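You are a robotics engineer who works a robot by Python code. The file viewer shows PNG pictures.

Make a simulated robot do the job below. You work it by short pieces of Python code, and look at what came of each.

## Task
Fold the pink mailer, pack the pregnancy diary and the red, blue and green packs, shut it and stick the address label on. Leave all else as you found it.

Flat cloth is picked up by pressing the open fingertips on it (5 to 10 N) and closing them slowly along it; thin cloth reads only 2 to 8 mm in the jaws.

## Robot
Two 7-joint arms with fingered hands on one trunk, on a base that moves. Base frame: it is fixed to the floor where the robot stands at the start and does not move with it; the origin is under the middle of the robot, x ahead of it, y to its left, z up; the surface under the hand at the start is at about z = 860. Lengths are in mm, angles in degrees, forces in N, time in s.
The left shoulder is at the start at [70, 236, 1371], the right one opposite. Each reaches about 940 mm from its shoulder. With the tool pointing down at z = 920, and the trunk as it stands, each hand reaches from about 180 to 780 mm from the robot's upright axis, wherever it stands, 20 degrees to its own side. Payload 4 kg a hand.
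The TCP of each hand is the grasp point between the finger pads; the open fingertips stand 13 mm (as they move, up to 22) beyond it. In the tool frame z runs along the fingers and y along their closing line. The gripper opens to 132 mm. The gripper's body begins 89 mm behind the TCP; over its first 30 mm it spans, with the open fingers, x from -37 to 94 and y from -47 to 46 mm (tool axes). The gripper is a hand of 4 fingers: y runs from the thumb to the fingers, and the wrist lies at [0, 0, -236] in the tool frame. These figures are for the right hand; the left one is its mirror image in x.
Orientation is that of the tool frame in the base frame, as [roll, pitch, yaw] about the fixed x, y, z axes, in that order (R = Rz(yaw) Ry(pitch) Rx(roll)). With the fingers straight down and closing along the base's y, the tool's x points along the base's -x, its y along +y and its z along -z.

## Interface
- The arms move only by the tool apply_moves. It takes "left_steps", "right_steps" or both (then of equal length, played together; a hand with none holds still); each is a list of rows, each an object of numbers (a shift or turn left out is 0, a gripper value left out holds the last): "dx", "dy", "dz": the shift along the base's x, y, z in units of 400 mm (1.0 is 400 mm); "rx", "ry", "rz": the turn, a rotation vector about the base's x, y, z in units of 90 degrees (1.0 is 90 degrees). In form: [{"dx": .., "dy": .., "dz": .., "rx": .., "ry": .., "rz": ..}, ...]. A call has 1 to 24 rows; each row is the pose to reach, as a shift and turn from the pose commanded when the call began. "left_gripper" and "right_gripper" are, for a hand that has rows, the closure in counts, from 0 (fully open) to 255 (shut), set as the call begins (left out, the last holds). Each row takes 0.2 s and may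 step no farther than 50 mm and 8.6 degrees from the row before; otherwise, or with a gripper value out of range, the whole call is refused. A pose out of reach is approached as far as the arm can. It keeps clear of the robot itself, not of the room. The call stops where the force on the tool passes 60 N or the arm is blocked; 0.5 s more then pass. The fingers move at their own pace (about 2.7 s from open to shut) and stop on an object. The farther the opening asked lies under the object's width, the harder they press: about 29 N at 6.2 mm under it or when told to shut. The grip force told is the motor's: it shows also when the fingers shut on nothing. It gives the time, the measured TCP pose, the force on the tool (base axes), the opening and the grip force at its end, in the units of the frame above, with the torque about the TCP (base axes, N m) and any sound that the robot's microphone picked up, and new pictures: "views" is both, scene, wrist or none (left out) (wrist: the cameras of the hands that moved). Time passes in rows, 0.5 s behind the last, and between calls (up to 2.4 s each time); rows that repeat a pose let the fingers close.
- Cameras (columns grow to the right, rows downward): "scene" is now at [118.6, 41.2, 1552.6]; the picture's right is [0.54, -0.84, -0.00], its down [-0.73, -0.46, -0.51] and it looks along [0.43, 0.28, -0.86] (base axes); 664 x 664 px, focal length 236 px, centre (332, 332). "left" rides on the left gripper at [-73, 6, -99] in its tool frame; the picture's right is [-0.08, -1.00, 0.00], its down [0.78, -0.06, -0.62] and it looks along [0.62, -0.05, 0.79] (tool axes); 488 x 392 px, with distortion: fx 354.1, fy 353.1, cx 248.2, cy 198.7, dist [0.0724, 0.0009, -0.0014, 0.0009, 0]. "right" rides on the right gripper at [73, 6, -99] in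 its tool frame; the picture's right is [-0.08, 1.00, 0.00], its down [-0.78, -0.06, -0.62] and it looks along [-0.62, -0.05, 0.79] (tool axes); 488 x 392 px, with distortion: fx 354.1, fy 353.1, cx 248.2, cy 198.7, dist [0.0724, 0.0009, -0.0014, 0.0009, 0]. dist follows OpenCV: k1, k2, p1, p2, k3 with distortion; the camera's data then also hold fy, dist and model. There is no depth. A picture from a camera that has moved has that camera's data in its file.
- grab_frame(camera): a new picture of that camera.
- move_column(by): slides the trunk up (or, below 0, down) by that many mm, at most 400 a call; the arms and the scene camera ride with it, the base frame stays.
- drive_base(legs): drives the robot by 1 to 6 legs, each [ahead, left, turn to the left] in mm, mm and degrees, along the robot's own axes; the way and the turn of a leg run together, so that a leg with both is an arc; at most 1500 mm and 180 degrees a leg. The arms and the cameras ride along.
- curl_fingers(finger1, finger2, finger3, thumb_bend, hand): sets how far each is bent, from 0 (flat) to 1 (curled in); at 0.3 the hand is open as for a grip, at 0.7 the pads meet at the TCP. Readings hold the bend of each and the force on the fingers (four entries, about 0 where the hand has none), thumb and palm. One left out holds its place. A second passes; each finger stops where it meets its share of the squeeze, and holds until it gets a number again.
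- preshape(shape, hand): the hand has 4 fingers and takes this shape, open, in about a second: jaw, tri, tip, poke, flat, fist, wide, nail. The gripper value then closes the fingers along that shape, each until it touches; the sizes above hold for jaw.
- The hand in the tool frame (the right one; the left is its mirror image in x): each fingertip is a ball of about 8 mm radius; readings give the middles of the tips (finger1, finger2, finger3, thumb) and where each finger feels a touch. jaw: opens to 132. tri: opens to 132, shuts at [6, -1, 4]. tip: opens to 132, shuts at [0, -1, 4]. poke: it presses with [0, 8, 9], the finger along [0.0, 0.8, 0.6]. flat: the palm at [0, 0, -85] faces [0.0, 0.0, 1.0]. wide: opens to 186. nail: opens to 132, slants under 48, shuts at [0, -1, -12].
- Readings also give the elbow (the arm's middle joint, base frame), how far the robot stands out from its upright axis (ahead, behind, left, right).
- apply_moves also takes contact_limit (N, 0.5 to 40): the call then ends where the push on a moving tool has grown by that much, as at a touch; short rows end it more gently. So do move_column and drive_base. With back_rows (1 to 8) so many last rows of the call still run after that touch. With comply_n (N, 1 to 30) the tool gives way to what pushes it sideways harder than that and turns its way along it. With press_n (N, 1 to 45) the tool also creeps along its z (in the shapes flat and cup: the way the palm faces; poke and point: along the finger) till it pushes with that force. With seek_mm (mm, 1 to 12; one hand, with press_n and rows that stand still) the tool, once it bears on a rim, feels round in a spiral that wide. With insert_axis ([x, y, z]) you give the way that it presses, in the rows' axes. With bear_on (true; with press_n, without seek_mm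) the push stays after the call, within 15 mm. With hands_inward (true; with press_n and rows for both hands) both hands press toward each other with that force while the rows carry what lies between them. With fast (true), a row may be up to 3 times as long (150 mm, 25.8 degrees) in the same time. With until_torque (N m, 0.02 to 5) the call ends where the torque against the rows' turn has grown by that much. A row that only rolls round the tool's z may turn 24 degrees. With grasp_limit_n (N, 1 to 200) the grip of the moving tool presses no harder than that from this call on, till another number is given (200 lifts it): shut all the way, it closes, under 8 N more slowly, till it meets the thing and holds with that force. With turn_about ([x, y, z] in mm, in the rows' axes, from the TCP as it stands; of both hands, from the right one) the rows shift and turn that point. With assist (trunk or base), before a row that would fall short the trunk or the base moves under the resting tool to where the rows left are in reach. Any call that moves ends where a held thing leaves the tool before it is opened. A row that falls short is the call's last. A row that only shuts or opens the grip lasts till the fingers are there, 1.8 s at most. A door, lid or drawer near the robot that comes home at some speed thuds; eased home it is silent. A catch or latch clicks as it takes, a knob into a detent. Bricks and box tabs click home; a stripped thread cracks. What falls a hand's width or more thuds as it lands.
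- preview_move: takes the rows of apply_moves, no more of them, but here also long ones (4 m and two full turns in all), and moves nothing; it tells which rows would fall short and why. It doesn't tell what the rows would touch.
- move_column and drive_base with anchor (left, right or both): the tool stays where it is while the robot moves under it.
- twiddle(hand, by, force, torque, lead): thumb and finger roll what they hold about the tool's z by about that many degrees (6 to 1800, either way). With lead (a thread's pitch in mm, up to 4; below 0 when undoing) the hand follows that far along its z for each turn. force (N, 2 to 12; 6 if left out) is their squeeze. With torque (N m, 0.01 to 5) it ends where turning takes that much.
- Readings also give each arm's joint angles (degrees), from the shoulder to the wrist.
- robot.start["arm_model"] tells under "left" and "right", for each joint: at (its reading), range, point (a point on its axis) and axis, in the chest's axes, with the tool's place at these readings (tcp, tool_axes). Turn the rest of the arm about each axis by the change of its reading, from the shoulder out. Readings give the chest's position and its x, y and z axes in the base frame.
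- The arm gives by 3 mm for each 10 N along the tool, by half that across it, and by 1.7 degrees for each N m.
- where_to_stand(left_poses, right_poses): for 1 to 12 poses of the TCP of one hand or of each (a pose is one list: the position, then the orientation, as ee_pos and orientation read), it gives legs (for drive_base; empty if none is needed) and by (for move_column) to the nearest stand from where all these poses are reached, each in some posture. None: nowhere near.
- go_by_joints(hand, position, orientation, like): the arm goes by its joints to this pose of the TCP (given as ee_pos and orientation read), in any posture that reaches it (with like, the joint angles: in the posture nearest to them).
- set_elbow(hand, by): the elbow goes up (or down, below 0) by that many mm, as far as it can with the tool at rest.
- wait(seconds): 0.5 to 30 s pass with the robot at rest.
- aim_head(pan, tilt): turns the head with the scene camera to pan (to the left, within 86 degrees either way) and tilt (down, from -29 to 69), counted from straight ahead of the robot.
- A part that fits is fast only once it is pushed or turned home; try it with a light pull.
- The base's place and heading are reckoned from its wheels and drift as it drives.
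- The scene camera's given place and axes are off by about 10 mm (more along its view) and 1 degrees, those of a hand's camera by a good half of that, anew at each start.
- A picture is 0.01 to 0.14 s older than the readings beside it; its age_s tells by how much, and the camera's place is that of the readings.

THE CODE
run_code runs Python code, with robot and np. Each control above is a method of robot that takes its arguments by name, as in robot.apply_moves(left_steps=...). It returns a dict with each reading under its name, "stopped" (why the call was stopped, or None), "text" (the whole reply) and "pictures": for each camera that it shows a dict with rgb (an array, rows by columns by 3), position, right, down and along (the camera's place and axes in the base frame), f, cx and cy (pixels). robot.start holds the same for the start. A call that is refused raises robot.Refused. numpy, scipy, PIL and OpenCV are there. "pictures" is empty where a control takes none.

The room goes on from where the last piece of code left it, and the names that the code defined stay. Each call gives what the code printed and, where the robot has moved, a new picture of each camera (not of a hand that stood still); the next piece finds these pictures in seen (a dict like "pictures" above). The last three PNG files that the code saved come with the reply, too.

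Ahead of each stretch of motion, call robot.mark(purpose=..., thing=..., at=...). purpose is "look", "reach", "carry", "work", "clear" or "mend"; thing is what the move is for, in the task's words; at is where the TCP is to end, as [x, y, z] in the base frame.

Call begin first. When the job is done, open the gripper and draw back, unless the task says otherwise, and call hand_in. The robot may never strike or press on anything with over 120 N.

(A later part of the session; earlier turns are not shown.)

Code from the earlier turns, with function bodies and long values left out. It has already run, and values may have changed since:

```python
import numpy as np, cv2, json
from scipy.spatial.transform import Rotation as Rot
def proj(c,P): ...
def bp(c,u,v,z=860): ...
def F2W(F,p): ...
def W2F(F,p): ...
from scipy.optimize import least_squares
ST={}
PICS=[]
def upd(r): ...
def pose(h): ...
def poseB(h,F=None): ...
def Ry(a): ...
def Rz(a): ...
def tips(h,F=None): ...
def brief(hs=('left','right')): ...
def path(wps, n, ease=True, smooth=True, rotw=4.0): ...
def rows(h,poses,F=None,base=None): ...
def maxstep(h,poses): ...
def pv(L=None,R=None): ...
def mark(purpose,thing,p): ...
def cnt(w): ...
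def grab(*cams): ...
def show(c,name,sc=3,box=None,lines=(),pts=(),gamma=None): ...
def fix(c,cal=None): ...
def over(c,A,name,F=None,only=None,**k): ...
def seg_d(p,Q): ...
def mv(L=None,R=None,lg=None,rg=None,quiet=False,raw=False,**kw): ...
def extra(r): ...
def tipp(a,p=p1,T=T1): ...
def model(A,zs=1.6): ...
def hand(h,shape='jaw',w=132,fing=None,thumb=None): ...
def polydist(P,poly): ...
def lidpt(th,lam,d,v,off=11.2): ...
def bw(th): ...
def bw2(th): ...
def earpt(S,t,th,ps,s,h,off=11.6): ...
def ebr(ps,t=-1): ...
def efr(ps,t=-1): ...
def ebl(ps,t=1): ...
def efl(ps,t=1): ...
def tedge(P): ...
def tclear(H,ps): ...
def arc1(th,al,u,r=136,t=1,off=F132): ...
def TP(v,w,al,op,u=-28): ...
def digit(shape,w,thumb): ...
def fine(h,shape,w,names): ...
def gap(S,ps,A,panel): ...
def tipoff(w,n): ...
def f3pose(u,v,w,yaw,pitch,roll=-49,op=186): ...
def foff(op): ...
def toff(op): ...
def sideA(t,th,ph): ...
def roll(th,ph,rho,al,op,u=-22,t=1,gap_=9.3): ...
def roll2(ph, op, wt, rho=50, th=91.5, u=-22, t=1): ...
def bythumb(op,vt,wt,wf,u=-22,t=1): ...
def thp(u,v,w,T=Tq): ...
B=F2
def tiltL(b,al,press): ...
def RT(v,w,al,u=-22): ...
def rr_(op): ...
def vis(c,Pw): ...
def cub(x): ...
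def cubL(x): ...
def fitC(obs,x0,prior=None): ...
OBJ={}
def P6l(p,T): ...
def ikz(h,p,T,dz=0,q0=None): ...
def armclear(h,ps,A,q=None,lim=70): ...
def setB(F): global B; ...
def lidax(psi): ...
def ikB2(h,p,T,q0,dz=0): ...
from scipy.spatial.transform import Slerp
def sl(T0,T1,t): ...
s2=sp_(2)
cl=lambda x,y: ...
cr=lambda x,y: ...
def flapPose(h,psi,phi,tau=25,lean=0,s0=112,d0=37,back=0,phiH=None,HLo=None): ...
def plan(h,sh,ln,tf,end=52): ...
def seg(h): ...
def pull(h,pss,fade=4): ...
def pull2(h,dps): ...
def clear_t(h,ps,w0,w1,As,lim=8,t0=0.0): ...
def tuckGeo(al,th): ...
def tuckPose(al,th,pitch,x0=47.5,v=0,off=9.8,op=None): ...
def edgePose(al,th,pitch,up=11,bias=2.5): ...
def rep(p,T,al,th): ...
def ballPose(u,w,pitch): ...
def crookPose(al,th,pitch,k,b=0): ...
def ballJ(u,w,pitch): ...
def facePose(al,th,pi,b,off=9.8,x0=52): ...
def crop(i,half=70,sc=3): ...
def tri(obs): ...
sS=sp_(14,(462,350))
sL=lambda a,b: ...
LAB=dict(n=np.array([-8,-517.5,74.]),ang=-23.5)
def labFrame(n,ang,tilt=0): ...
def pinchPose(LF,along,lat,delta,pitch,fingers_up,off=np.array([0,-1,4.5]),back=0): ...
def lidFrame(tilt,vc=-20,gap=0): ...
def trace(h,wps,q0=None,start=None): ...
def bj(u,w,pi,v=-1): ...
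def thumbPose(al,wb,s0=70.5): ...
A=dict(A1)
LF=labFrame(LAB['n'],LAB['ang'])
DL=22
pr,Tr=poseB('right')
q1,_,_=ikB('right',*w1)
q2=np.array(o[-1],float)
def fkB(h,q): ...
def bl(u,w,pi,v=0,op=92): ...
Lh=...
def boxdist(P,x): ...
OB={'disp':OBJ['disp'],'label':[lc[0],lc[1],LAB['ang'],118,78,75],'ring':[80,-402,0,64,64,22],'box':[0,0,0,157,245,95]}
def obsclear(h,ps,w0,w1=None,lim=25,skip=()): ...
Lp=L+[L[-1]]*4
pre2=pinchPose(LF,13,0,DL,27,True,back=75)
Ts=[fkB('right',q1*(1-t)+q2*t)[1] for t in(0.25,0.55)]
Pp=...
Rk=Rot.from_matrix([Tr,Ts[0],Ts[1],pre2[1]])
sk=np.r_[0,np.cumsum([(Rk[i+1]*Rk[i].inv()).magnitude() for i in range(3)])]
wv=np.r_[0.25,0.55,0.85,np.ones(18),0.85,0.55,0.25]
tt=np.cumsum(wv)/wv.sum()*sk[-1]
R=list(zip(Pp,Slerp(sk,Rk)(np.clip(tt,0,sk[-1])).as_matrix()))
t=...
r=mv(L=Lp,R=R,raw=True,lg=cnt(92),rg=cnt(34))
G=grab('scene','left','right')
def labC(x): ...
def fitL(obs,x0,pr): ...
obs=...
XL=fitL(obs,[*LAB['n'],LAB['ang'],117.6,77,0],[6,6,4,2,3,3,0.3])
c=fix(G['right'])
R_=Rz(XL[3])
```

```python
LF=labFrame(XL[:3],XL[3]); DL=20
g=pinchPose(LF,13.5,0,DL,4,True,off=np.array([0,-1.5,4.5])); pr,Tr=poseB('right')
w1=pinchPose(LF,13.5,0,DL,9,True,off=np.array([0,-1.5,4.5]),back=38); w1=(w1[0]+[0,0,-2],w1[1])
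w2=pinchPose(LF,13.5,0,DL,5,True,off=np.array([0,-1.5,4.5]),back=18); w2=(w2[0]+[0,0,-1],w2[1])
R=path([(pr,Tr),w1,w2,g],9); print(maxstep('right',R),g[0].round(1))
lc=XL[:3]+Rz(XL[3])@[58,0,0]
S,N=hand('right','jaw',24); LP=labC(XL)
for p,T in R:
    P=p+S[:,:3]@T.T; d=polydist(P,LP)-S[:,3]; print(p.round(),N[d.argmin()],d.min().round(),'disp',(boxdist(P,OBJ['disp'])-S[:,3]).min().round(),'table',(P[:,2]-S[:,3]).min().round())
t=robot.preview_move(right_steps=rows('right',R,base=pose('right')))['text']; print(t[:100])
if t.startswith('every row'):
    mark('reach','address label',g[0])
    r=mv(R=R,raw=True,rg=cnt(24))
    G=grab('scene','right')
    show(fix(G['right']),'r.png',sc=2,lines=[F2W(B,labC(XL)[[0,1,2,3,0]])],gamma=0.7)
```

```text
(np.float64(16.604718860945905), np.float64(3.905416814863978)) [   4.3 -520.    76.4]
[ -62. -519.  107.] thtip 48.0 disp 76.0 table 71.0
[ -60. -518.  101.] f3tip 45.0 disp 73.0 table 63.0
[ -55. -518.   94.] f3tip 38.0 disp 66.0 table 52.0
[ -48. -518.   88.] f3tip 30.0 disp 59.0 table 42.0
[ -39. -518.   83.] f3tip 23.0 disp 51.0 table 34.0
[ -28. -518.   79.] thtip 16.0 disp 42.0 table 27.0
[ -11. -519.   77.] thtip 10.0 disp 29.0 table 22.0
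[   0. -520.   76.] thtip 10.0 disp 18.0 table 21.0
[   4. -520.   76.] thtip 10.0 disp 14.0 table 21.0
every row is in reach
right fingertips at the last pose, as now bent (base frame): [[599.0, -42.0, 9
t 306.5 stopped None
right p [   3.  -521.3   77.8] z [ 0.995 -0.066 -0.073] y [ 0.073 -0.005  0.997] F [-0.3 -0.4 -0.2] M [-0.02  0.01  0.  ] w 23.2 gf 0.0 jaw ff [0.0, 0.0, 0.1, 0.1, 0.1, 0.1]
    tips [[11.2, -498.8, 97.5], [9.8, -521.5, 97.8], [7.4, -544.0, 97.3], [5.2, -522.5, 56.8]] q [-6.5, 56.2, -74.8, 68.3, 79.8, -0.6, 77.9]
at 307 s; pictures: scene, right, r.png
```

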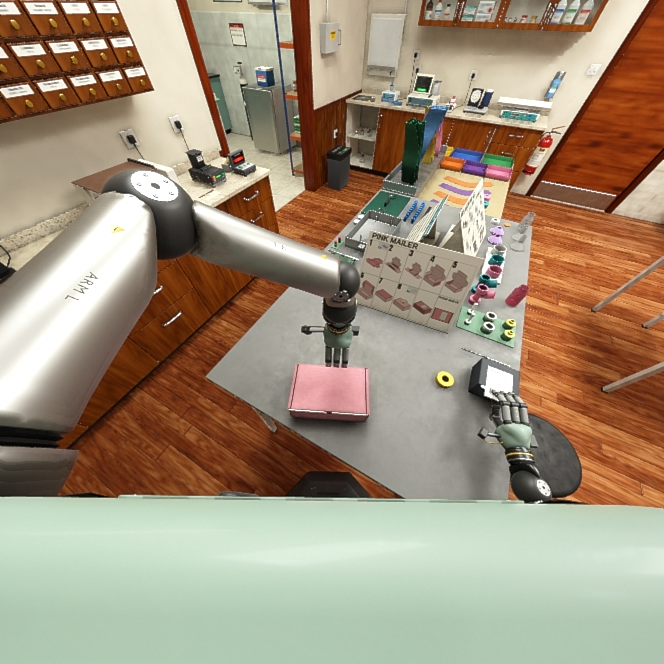

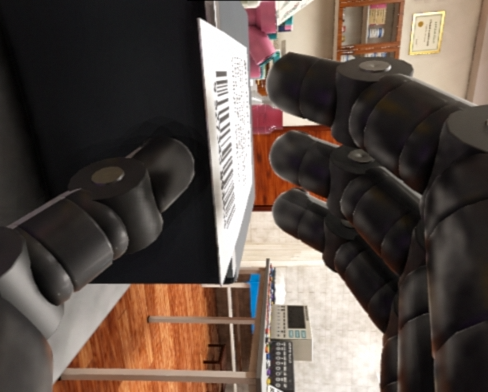

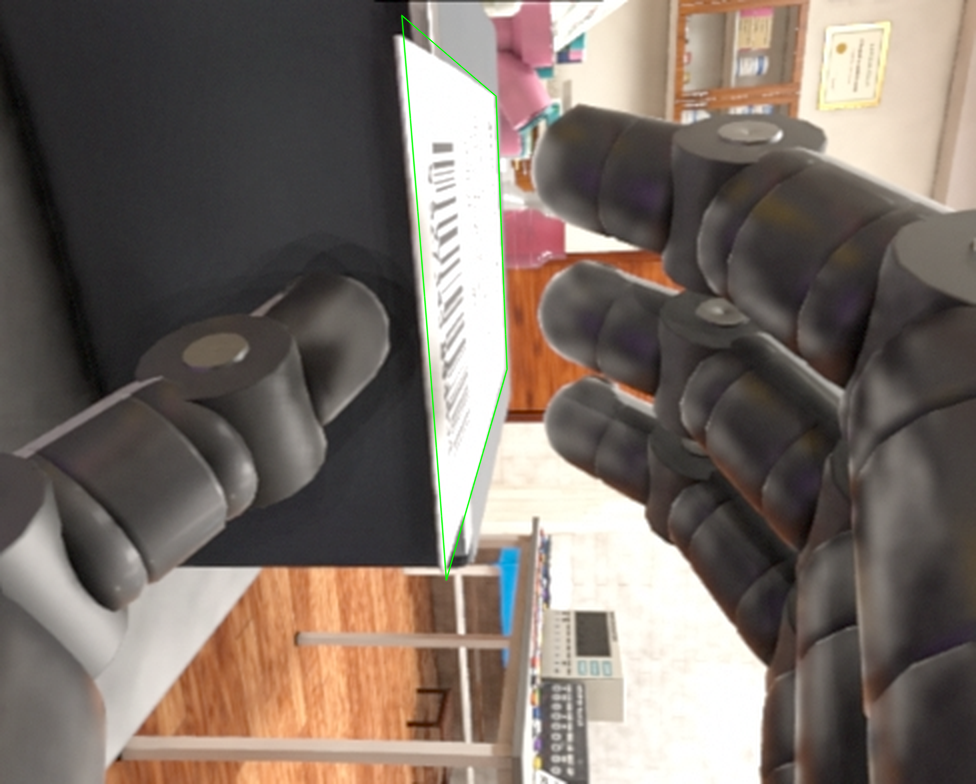

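```python
print(B); print(XL); print(LF); print(g); print(poseB('right')); print(poseB('left'))
P_=grab('scene','right','left')
show(fix(P_['right']),'a.png',sc=2,lines=[F2W(B,labC(XL)[[0,1,2,3,0]])])
show(fix(P_['scene']),'b.png',sc=1.6)
show(fix(P_['left']),'c.png',sc=2)
```

```text
{'o': array([281.08337088, 342.34075086, 861.        ]), 'R': array([[ 0.78588346, -0.61837463,  0.        ],
       [ 0.61837463,  0.78588346,  0.        ],
       [ 0.        ,  0.        ,  1.        ]]), 'ang': np.float64(38.19753851312227)}
[-3.67108498e+00 -5.14857085e+02  7.45721651e+01 -2.38790003e+01
  1.16363496e+02  7.71326460e+01 -3.73455711e-03]
(array([  -3.67108498, -514.85708497,   74.57216514]), array([[ 0.91440238,  0.40480647,  0.        ],
       [-0.40480647,  0.91440238,  0.        ],
       [ 0.        ,  0.        ,  1.        ]]))
(array([   4.29898773, -520.02536912,   76.38241535]), array([[ 6.76496210e-02,  6.95966715e-02,  9.95278771e-01],
       [ 9.97709140e-01, -4.71899901e-03, -6.74848300e-02],
       [-8.67361738e-19,  9.97564050e-01, -6.97564737e-02]]))
(array([   2.99105313, -521.31182692,   77.8       ]), array([[ 6.62310337e-02,  7.30773891e-02,  9.95124688e-01],
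       [ 9.97804315e-01, -4.85064150e-03, -6.60531688e-02],
       [ 5.55111512e-17,  9.97314477e-01, -7.32381971e-02]]))
(array([ 97.20948995, -17.49958396, 166.2       ]), array([[-3.44769062e-03, -9.84189759e-01,  1.77083688e-01],
       [-9.99994057e-01,  3.39320197e-03, -6.10533399e-04],
       [ 1.38777878e-17, -1.77084740e-01, -9.84195608e-01]]))
at 307 s; pictures: a.png, b.png, c.png
```

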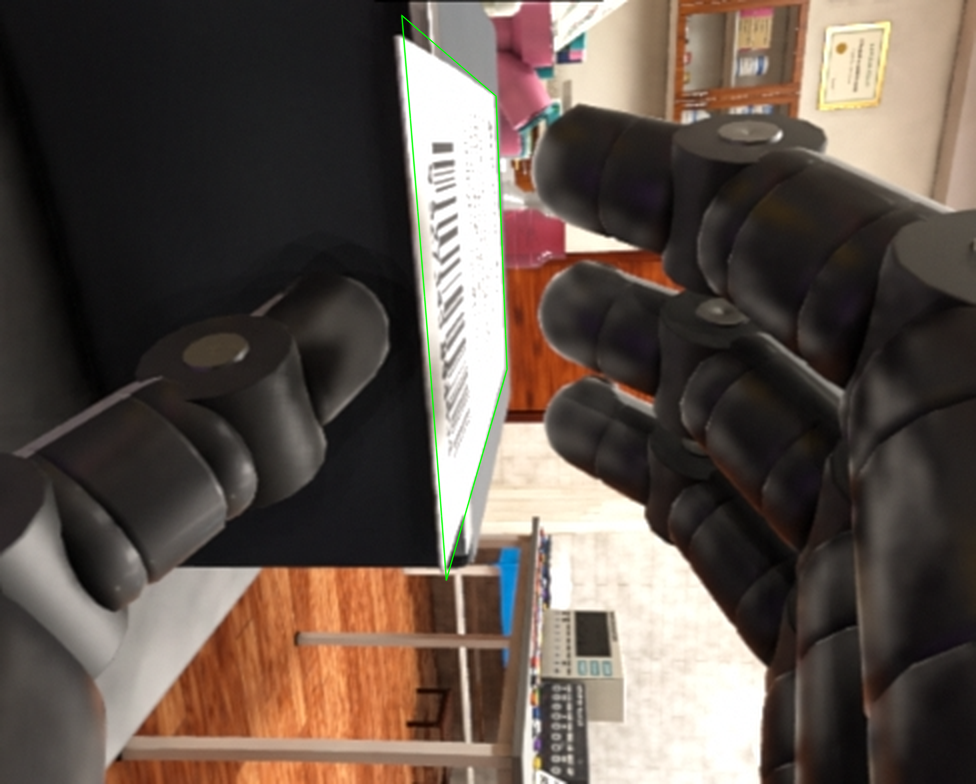

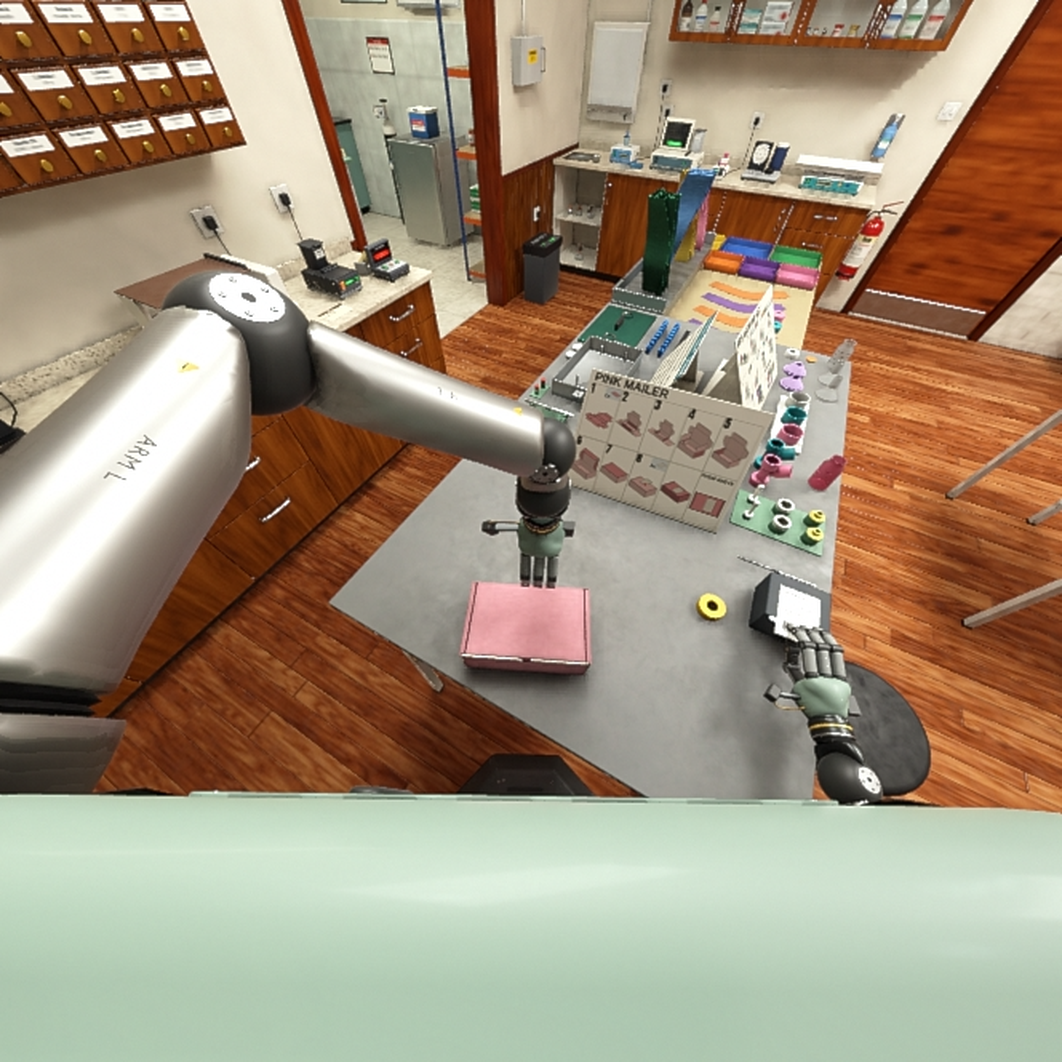

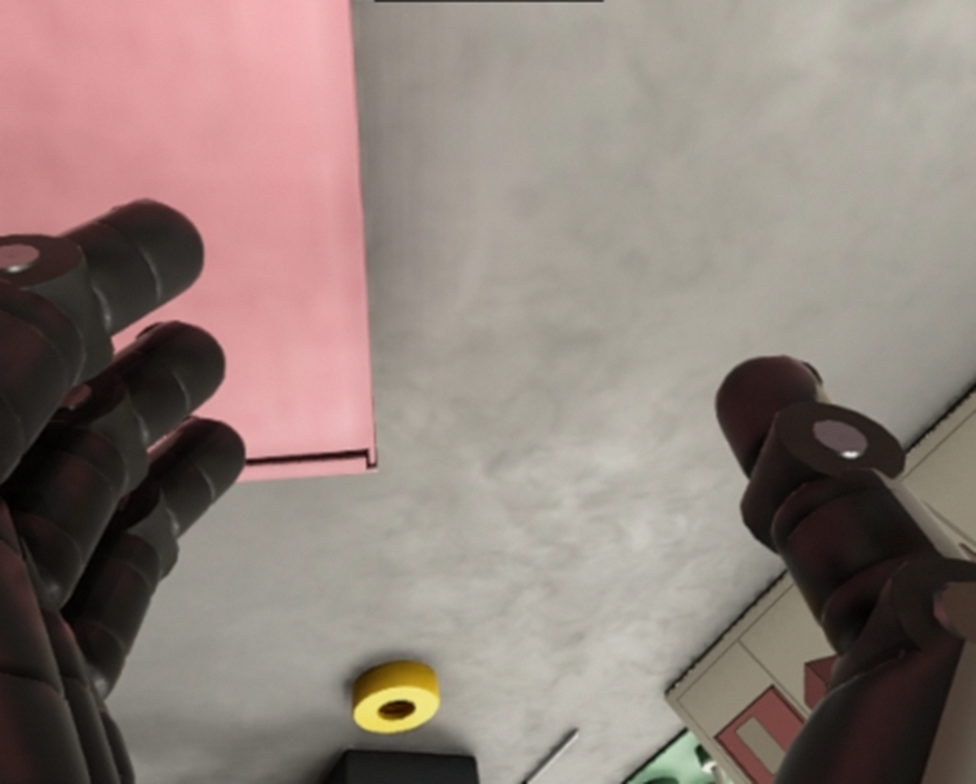

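```python
show(P_['scene'],'a.png',sc=7,box=(350,220,495,340))
show(fix(P_['scene']),'b.png',sc=8,box=(430,330,540,430),lines=[F2W(B,labC(XL)[[0,1,2,3,0]])])
print(tips('right').round(1)); n_,R_=LF
print(((tips('right')-n_)@R_).round(1))
print(OBJ['disp'])
print(ST['right_ft_force'],ST['right_grip_width'])
```

```text
[[  11.2 -498.8   97.5]
 [   9.8 -521.5   97.8]
 [   7.4 -544.    97.3]
 [   5.2 -522.5   56.8]]
[[  7.1  20.7  22.9]
 [ 15.   -0.6  23.2]
 [ 21.9 -22.1  22.7]
 [ 11.2  -3.4 -17.8]]
[  76.9352028  -552.57481169  -22.68984302  106.69494846  116.43336401
   72.40926116]
[0.0, -0.5, -0.2] 23.2
at 307 s; pictures: a.png, b.png
```

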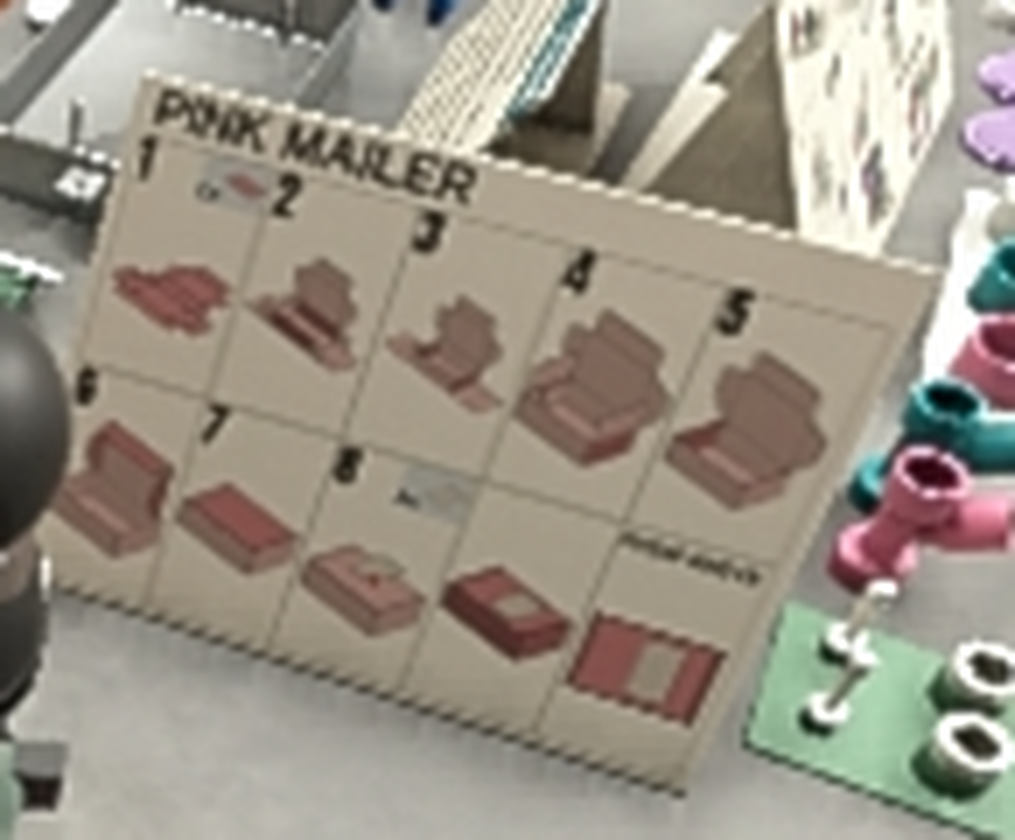

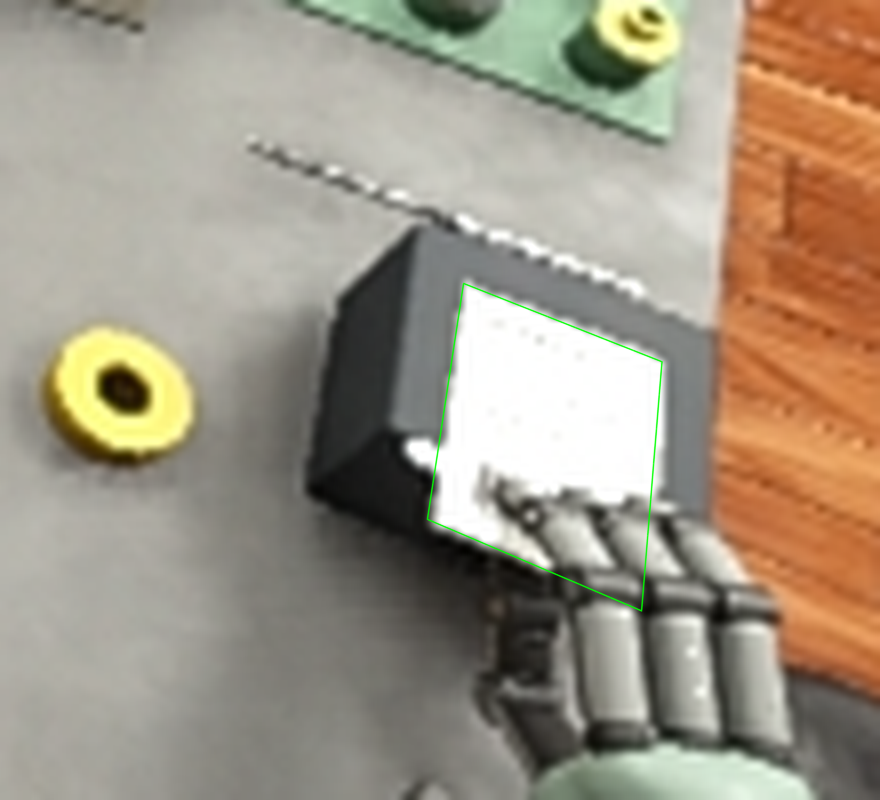

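```python
mark('reach','address label',g[0])
g2=(g[0]+[0,0,-0.5],g[1])
r=mv(R=[g2]*4,rg=255,raw=True,grasp_limit_n=15,views='wrist')
print(((tips('right')-n_)@R_).round(1))
c=dict(r['pictures']['right']); c['name']='right'
show(fix(c),'a.png',sc=2,lines=[F2W(B,labC(XL)[[0,1,2,3,0]])])
```

```text
> left_mean force: [-0.23, 0.09, -0.2]
   > right_mean force: [-0.36, -0.02, 0.05]
   > right_touch: [[23.4, -1.4, 6.6], [-0.4, -1.3, 6.2], [-22.8, -0.5, 6.0], [-0.4, -1.8, 3.1]]
t 307.8 stopped None
right p [   4.6 -520.8   76.8] z [ 0.995 -0.066 -0.073] y [ 0.073 -0.005  0.997] F [-0.7 -0.4 -0.7] M [ 0.03 -0.01  0.  ] w 0.1 gf 12.7 jaw ff [1.2, 0.8, 1.1, 0.0, 2.8, 0.0]
    tips [[12.6, -498.7, 81.9], [11.1, -521.5, 83.0], [9.2, -544.3, 82.0], [8.5, -521.2, 66.7]] q [-6.3, 55.9, -74.8, 68.2, 79.7, -0.6, 77.8]
[[  8.4  21.4   7.4]
 [ 16.2  -0.1   8.5]
 [ 23.7 -21.7   7.4]
 [ 13.7  -0.9  -7.9]]
at 308 s; pictures: scene, right, a.png
```

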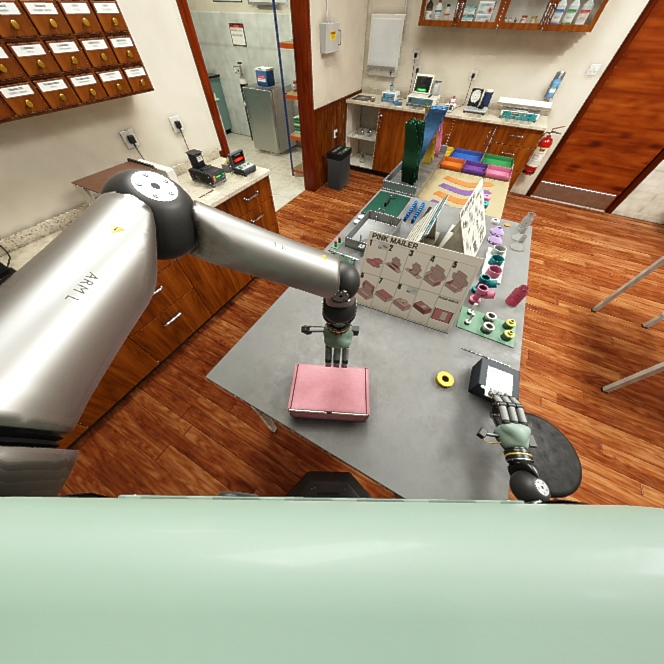

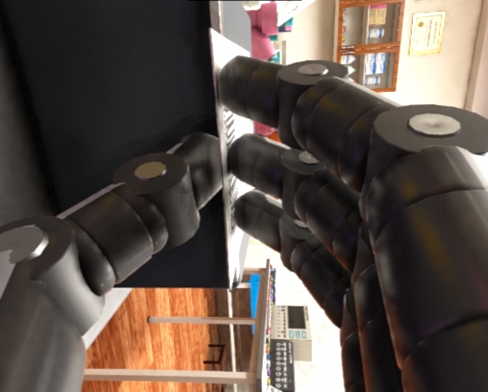

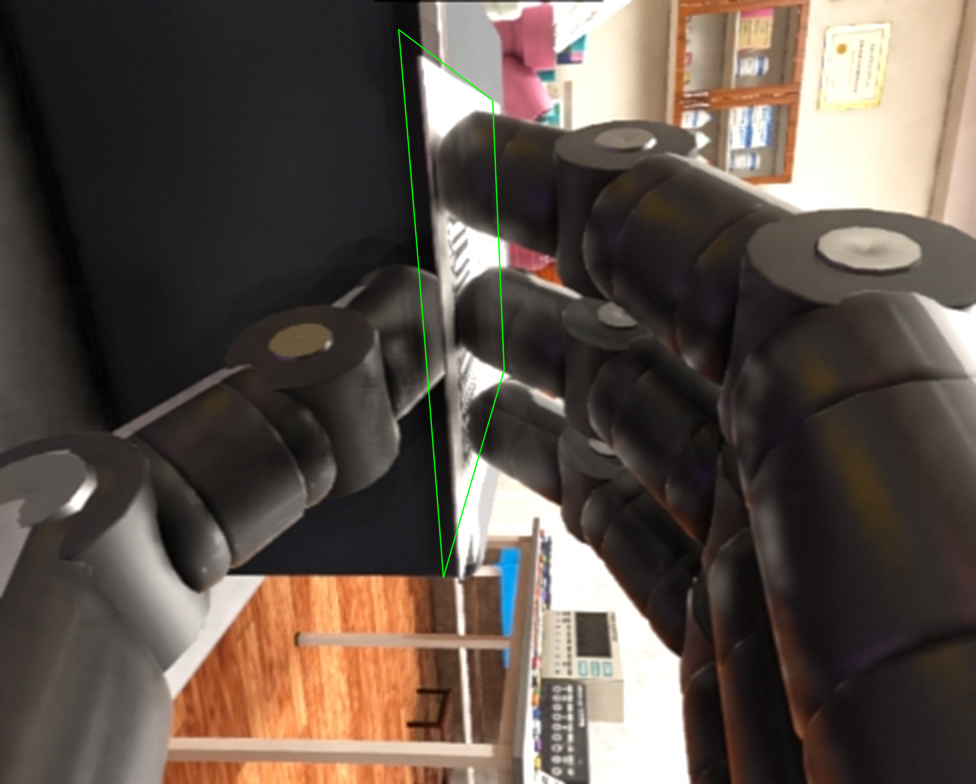

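```python
p0,T0=poseB('right')
ax=R_[:,0]
p1=p0-ax*14+[0,0,22]
ps=path([(p0,T0),(p1,T0)],6,ease=False)
mark('work','address label',p1)
r=mv(R=ps,raw=True,contact_limit=5,views='both')
c=dict(r['pictures']['right']); c['name']='right'
show(fix(c),'a.png',sc=2,lines=[F2W(B,labC(XL)[[0,1,2,3,0]])])
s=dict(r['pictures']['scene']); s['name']='scene'
show(fix(s),'b.png',sc=8,box=(430,330,540,430),lines=[F2W(B,labC(XL)[[0,1,2,3,0]])])
```

```text
> right_touch: [-, [0.4, 2.6, 4.1], [-15.3, -0.6, 3.9], [-0.1, 2.5, 3.1]]
t 309.4 stopped None
right p [  -9.  -514.8   98.2] z [ 0.995 -0.066 -0.073] y [ 0.073 -0.005  0.997] F [ 0.6  0.6 -0.3] M [-0.01 -0.02  0.  ] w 0.1 gf 14.8 jaw ff [0.1, 8.0, 0.4, 0.0, 8.6, 0.0]
    tips [[-5.4, -491.7, 94.0], [-3.5, -515.5, 106.4], [-7.7, -537.7, 97.5], [-8.2, -514.7, 93.7]] q [-17.1, 58.2, -60.7, 77.9, 76.0, 3.9, 71.2]
at 309 s; pictures: scene, right, a.png, b.png
```

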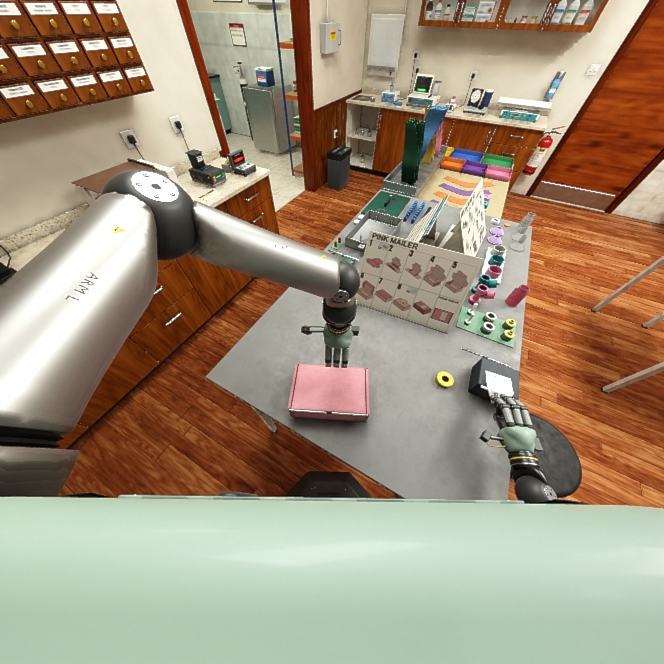

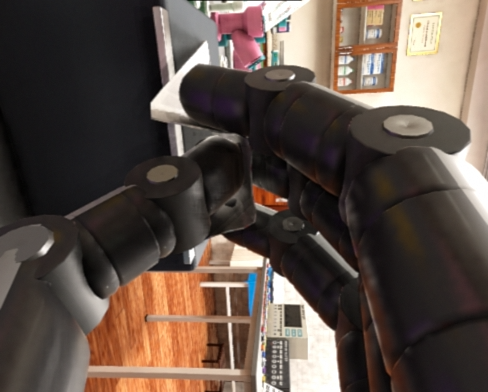

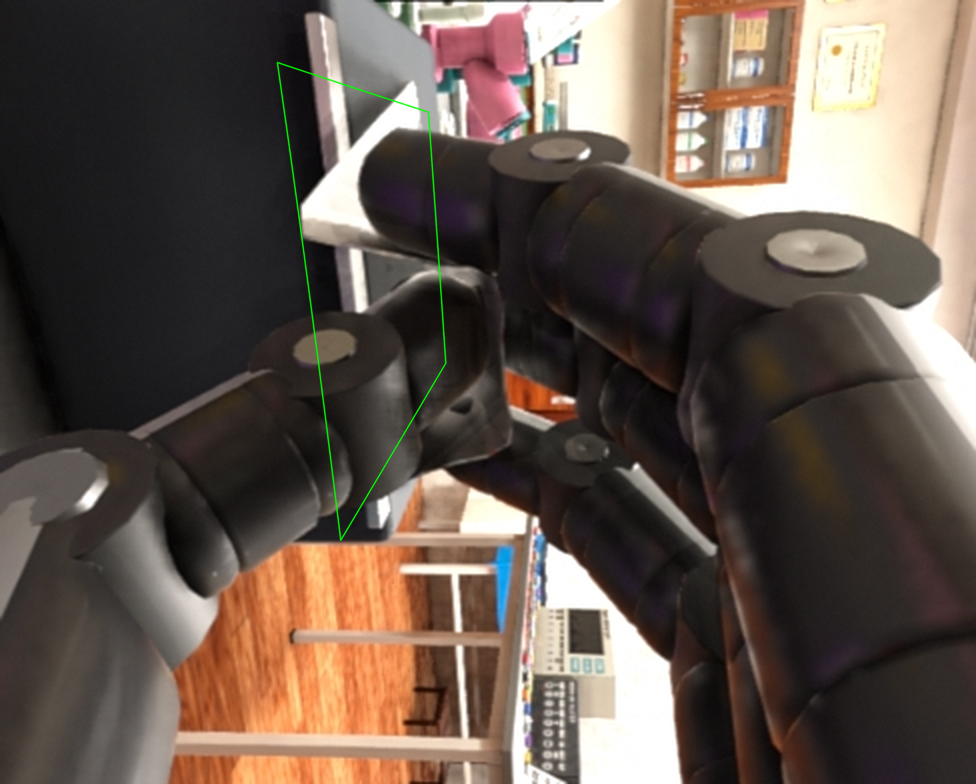

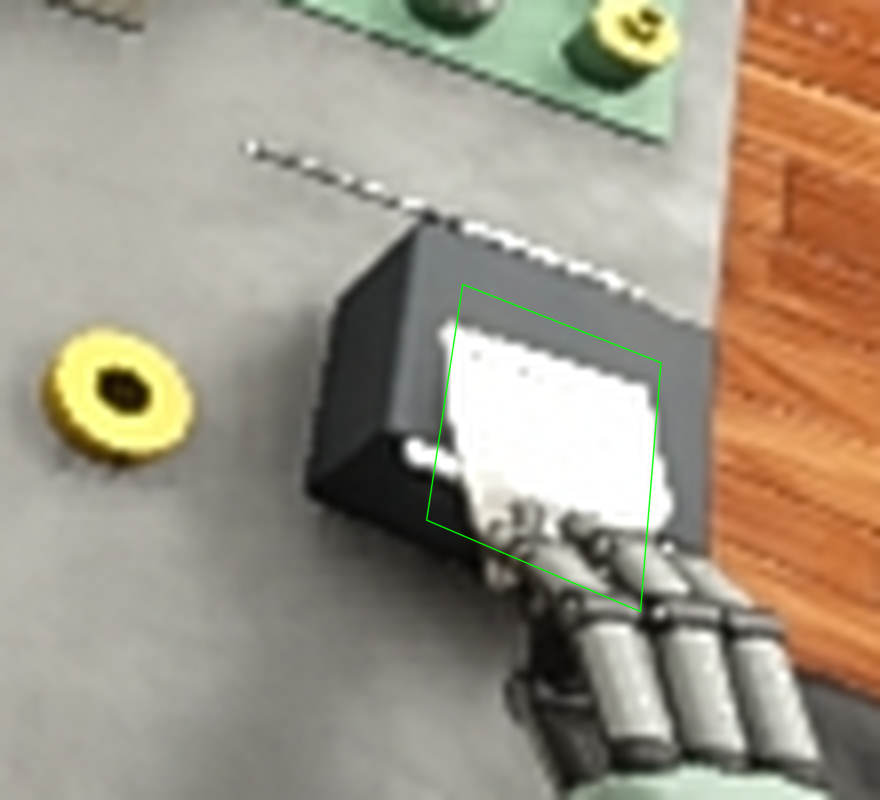

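```python
print(r['text'])
show(fix(c),'a.png',sc=4,box=(120,20,340,290),gamma=0.6)
```

```text
t: 309.4
left_ee_pos: [368.3, 389.1, 1027.0]
left_orientation: [-169.8, 0.0, -52.0]
left_ft_force: [-0.2, -0.3, -0.1]
left_moment: [-0.01, 0.02, 0.02]
left_grip_width: 90.3
left_grip_force: 0.0
left_shape: jaw
left_bend: [0.42, 0.42, 0.42, 0.43]
left_finger forces: [0.1, 0.1, 0.1, 0.1, 0.1, 0.0]
left_fingertips: [[-23.0, 53.9, 5.0], [-0.3, 54.2, 5.1], [23.0, 54.2, 5.6], [0.4, -55.5, 3.7]]
left_joint angles: [97.0, 1.3, -122.7, 90.5, -56.5, -3.6, -4.2]
left_elbow: [127.2, 500.5, 1486.4]
right_ee_pos: [592.4, -67.8, 959.2]
right_orientation: [94.2, 0.0, 124.4]
right_ft_force: [0.1, 0.9, -0.3]
right_moment: [0.0, -0.02, 0.0]
right_grip_width: 0.1
right_grip_force: 14.8
right_shape: jaw
right_bend: [0.75, 0.7, 0.74, 0.73]
right_finger forces: [0.1, 8.0, 0.4, 0.0, 8.6, 0.0]
right_fingertips: [[23.3, -4.0, 2.3], [-0.3, 8.6, 4.9], [-22.7, -0.5, 2.8], [0.2, -4.4, 1.1]]
right_touch: [-, [0.4, 2.6, 4.1], [-15.3, -0.6, 3.9], [-0.1, 2.5, 3.1]]
right_joint angles: [-17.1, 58.2, -60.7, 77.9, 76.0, 3.9, 71.2]
right_elbow: [320.2, -310.0, 1258.9]
right joints allow a turn about the tool's z of: [190.0, -240.0]
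trunk travel left (down, up): [-939.0, 1.0]
robot x, y, heading: [-38.9, 60.6, 41.3]
stands out: [592.0, 288.0, 304.0, 594.0]
chest position: [-36.1, 62.6, 1460.3]
chest axes: [[0.7508, 0.6605, -0.0023], [-0.6605, 0.7508, 0.0019], [0.003, 0.0001, 1.0]]
head pan, tilt: [0.1, 55.1]
at 309 s; pictures: a.png
```

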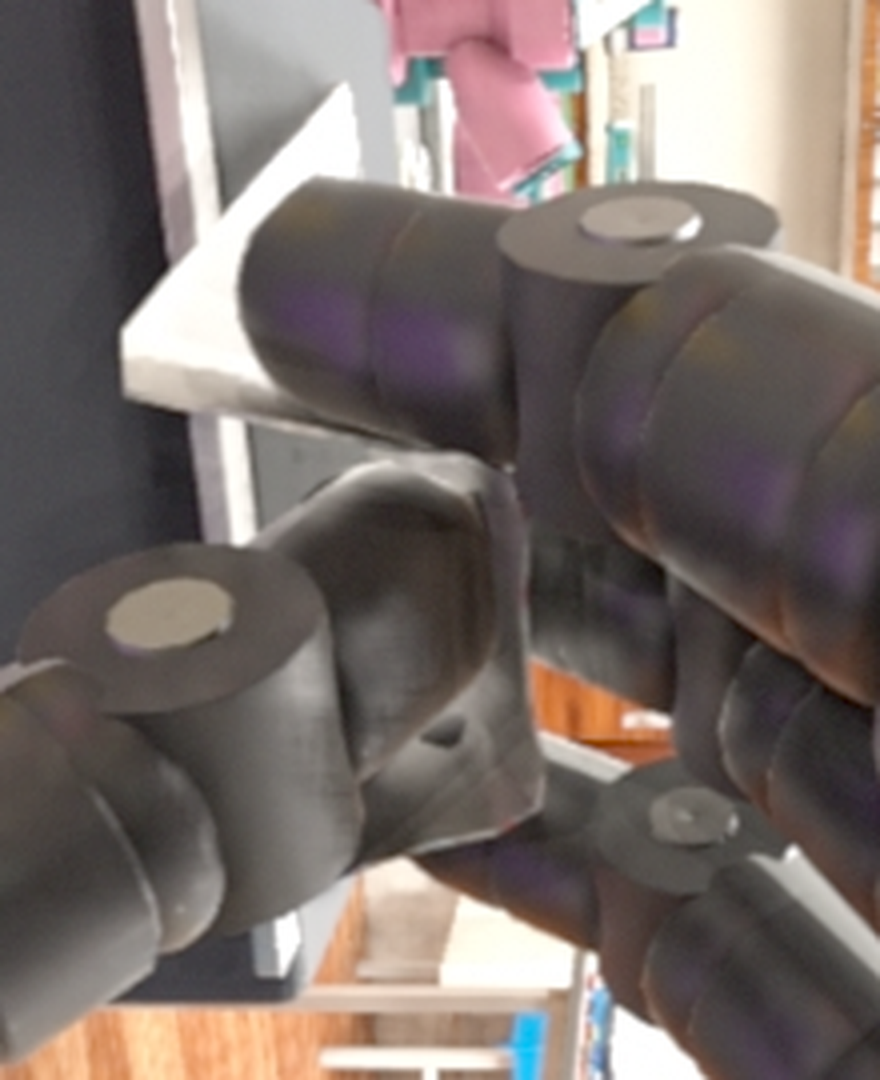

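```python
mark('mend','address label',poseB('right')[0])
r=upd(robot.curl_fingers(finger1=0.68,finger3=0.68,hand='right')); extra(r); brief(['right']); print(ST['right_bend'],ST['right_fingertips'])
P_=grab('scene','right')
show(fix(P_['right']),'a.png',sc=2,gamma=0.7)
show(fix(P_['scene']),'b.png',sc=8,box=(430,330,540,430),lines=[F2W(B,labC(XL)[[0,1,2,3,0]])])
```

```text
> left_mean force: [-0.09, 0.19, -0.06]
   > right_mean force: [0.05, -0.18, 0.17]
   > right_touch: [-, [-0.1, 2.6, 4.5], -, [0.2, 1.7, 3.0]]
t 310.3 stopped None
right p [  -8.6 -515.1   98.4] z [ 0.995 -0.066 -0.071] y [ 0.071 -0.005  0.997] F [ 0.  -0.3 -0.5] M [0.03 0.   0.  ] w 11.1 gf 7.6 fingers ff [0.0, 8.3, 0.0, 0.1, 8.8, 0.0]
    tips [[-1.8, -492.4, 105.9], [-3.2, -515.7, 106.6], [-2.6, -539.0, 108.3], [-7.9, -514.9, 93.9]] q [-17.1, 58.2, -60.7, 77.9, 76.1, 3.9, 71.3]
[0.7, 0.7, 0.68, 0.73] [[23.1, 7.9, 4.8], [-0.3, 8.6, 4.9], [-23.5, 10.4, 6.9], [0.2, -4.4, 1.1]]
at 310 s; pictures: scene, right, a.png, b.png
```

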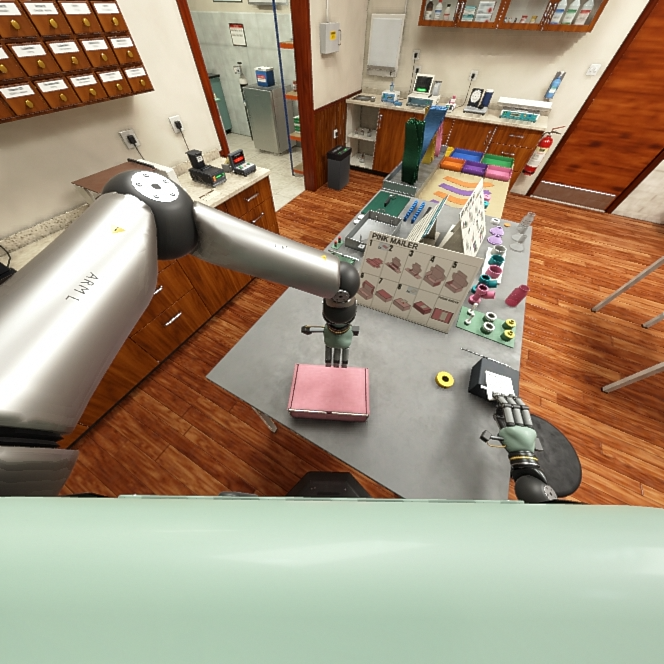

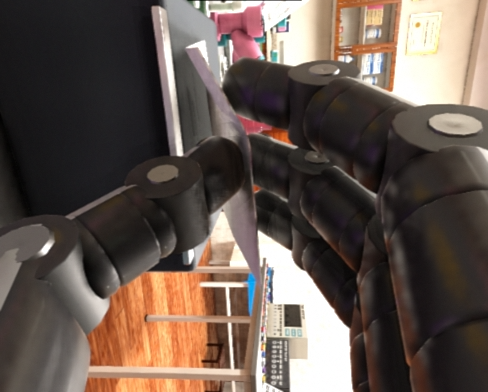

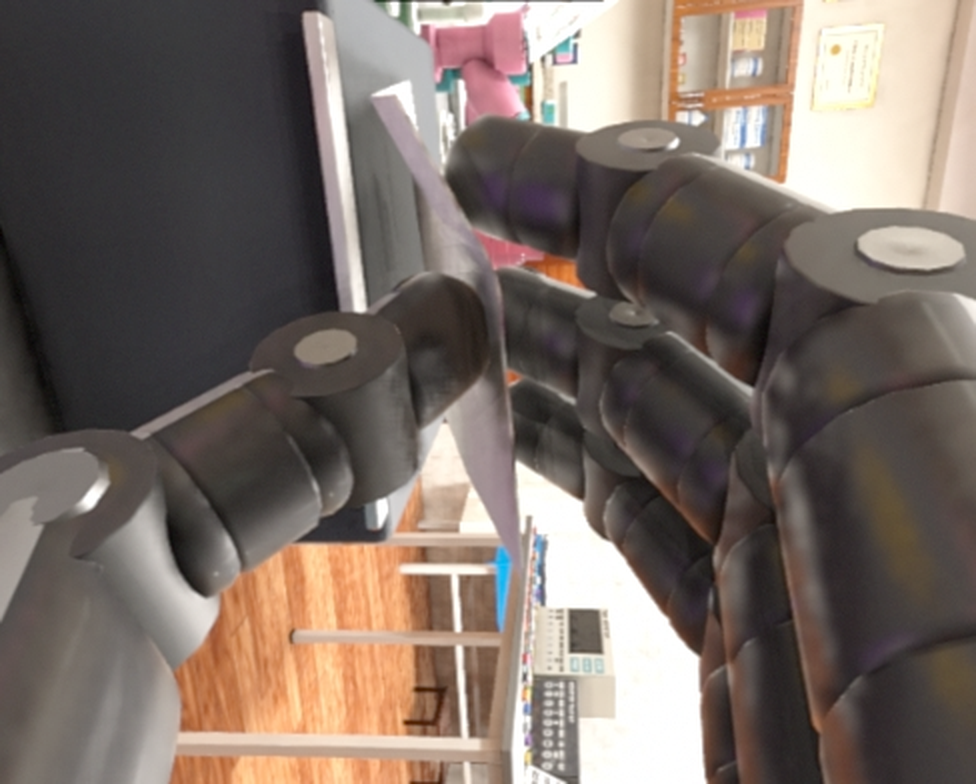

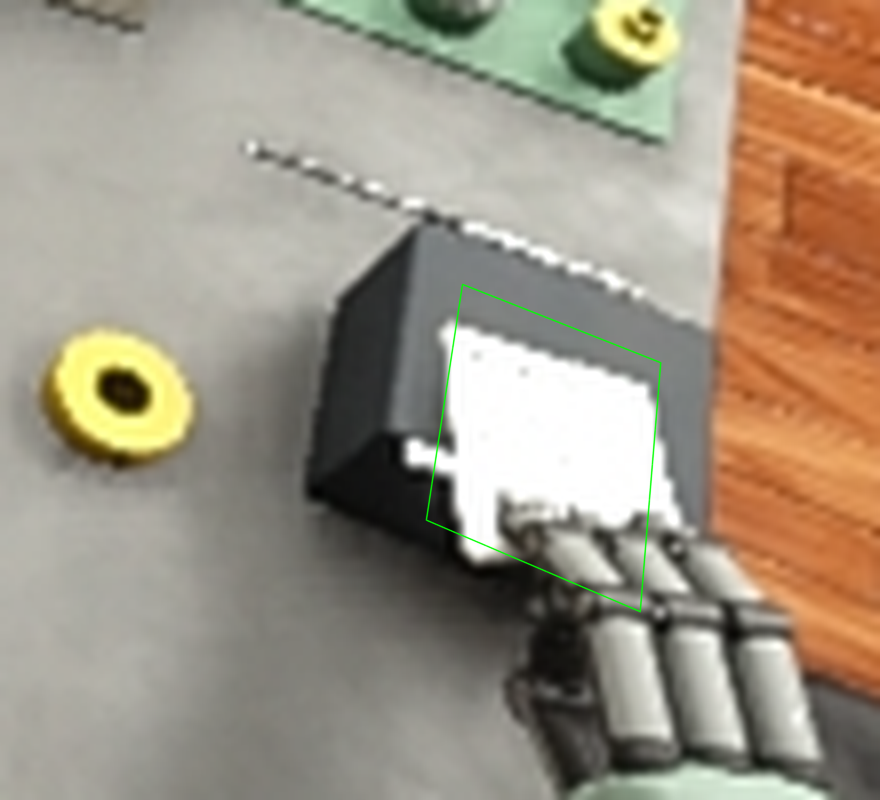

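```python
gl=pinchPose(lidFrame(20,vc=-20),13.5,0,20,4,True)
print(gl[0].round(1),gl[1].round(3))
p0,T0=poseB('right')
Tm=sl(T0,gl[1],0.55)
mid=(np.array([-55.,-250,190]),Tm)
wps=[(p0,T0),(p0+[-14,12,55],sl(T0,gl[1],0.08)),mid]
ps=path(wps,13)
print(maxstep('right',ps)); pv(R=ps)
print(trace('right',[wps[1],mid,(gl[0]+[0,-60,50],gl[1]),gl]))
obsclear('right',ps,2)
print(OB.keys())
```

```text
[-42.7 -21.5 117. ] [[-0.321  0.403  0.857]
 [ 0.94   0.024  0.341]
 [ 0.117  0.915 -0.386]]
(np.float64(41.04655086211748), np.float64(1.7561972326832649))
every row is in reach
right fingertips at the last pose, as now bent (base frame): [[380.0, 133.0, 1059.0], [397.0, 118.0, 1058.0], [416.0, 104.0, 1058.0], [392.0, 113.0, 1047.0]]
([[-21, 69, -62, 94, 79, 0, 67], [-19, 60, -70, 127, 70, -6, 26], [-9, 42, -72, 126, 55, -22, 14], [-8, 30, -74, 112, 55, -19, 15]], 261, 0)
0 [-10.0, -515.0, 105.0] ['label:thd 6']
1 [-14.0, -512.0, 124.0] ['label:thd 24']
dict_keys(['disp', 'label', 'ring', 'box'])
at 310 s; pictures: scene
```

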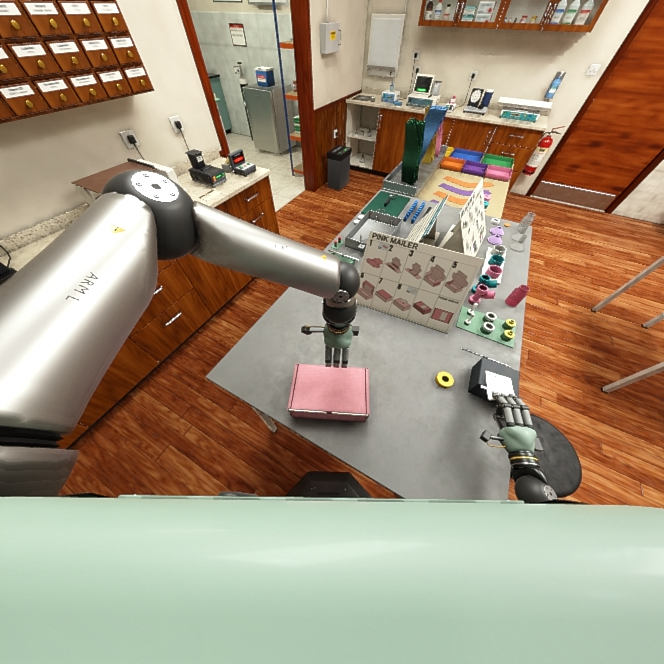

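```python
Tm=sl(T0,gl[1],0.7)
mid=(np.array([-50.,-185,185]),Tm)
wps=[(p0,T0),(p0+[-14,14,58],sl(T0,gl[1],0.08)),mid]
ps=path(wps,15)
print(maxstep('right',ps))
mark('carry','address label',gl[0])
r=mv(R=ps,raw=True); print(ST['right_bend'],ST['right_fingertips'])
P_=grab('scene','right','left')
show(fix(P_['right']),'a.png',sc=2,gamma=0.7)
show(fix(P_['scene']),'b.png',sc=5,box=(280,300,540,460))
show(fix(P_['left']),'c.png',sc=2,gamma=0.7)
```

```text
(np.float64(44.77716400376277), np.float64(1.954260072628585))
   > right_touch: [-, [-0.2, 2.7, 3.0], -, [0.0, 1.5, 3.6]]
t 313.9 stopped None
right p [ -51.1 -187.4  184.5] z [ 0.929  0.218 -0.298] y [0.306 0.    0.952] F [-0.  -0.2  0.7] M [ 0.03 -0.01  0.  ] w 11.7 gf 7.8 fingers ff [0.1, 8.2, 0.1, 0.1, 7.6, 0.1]
    tips [[-48.4, -163.3, 193.3], [-43.2, -186.0, 190.5], [-36.6, -208.8, 190.8], [-51.5, -186.9, 180.0]] q [-27.8, 49.8, -56.0, 129.6, 55.8, -8.4, 17.1]
[0.7, 0.7, 0.68, 0.73] [[23.5, 9.2, 5.1], [0.1, 8.1, 5.8], [-23.5, 10.4, 6.9], [0.2, -4.4, 1.1]]
at 314 s; pictures: scene, right, a.png, b.png, c.png
```

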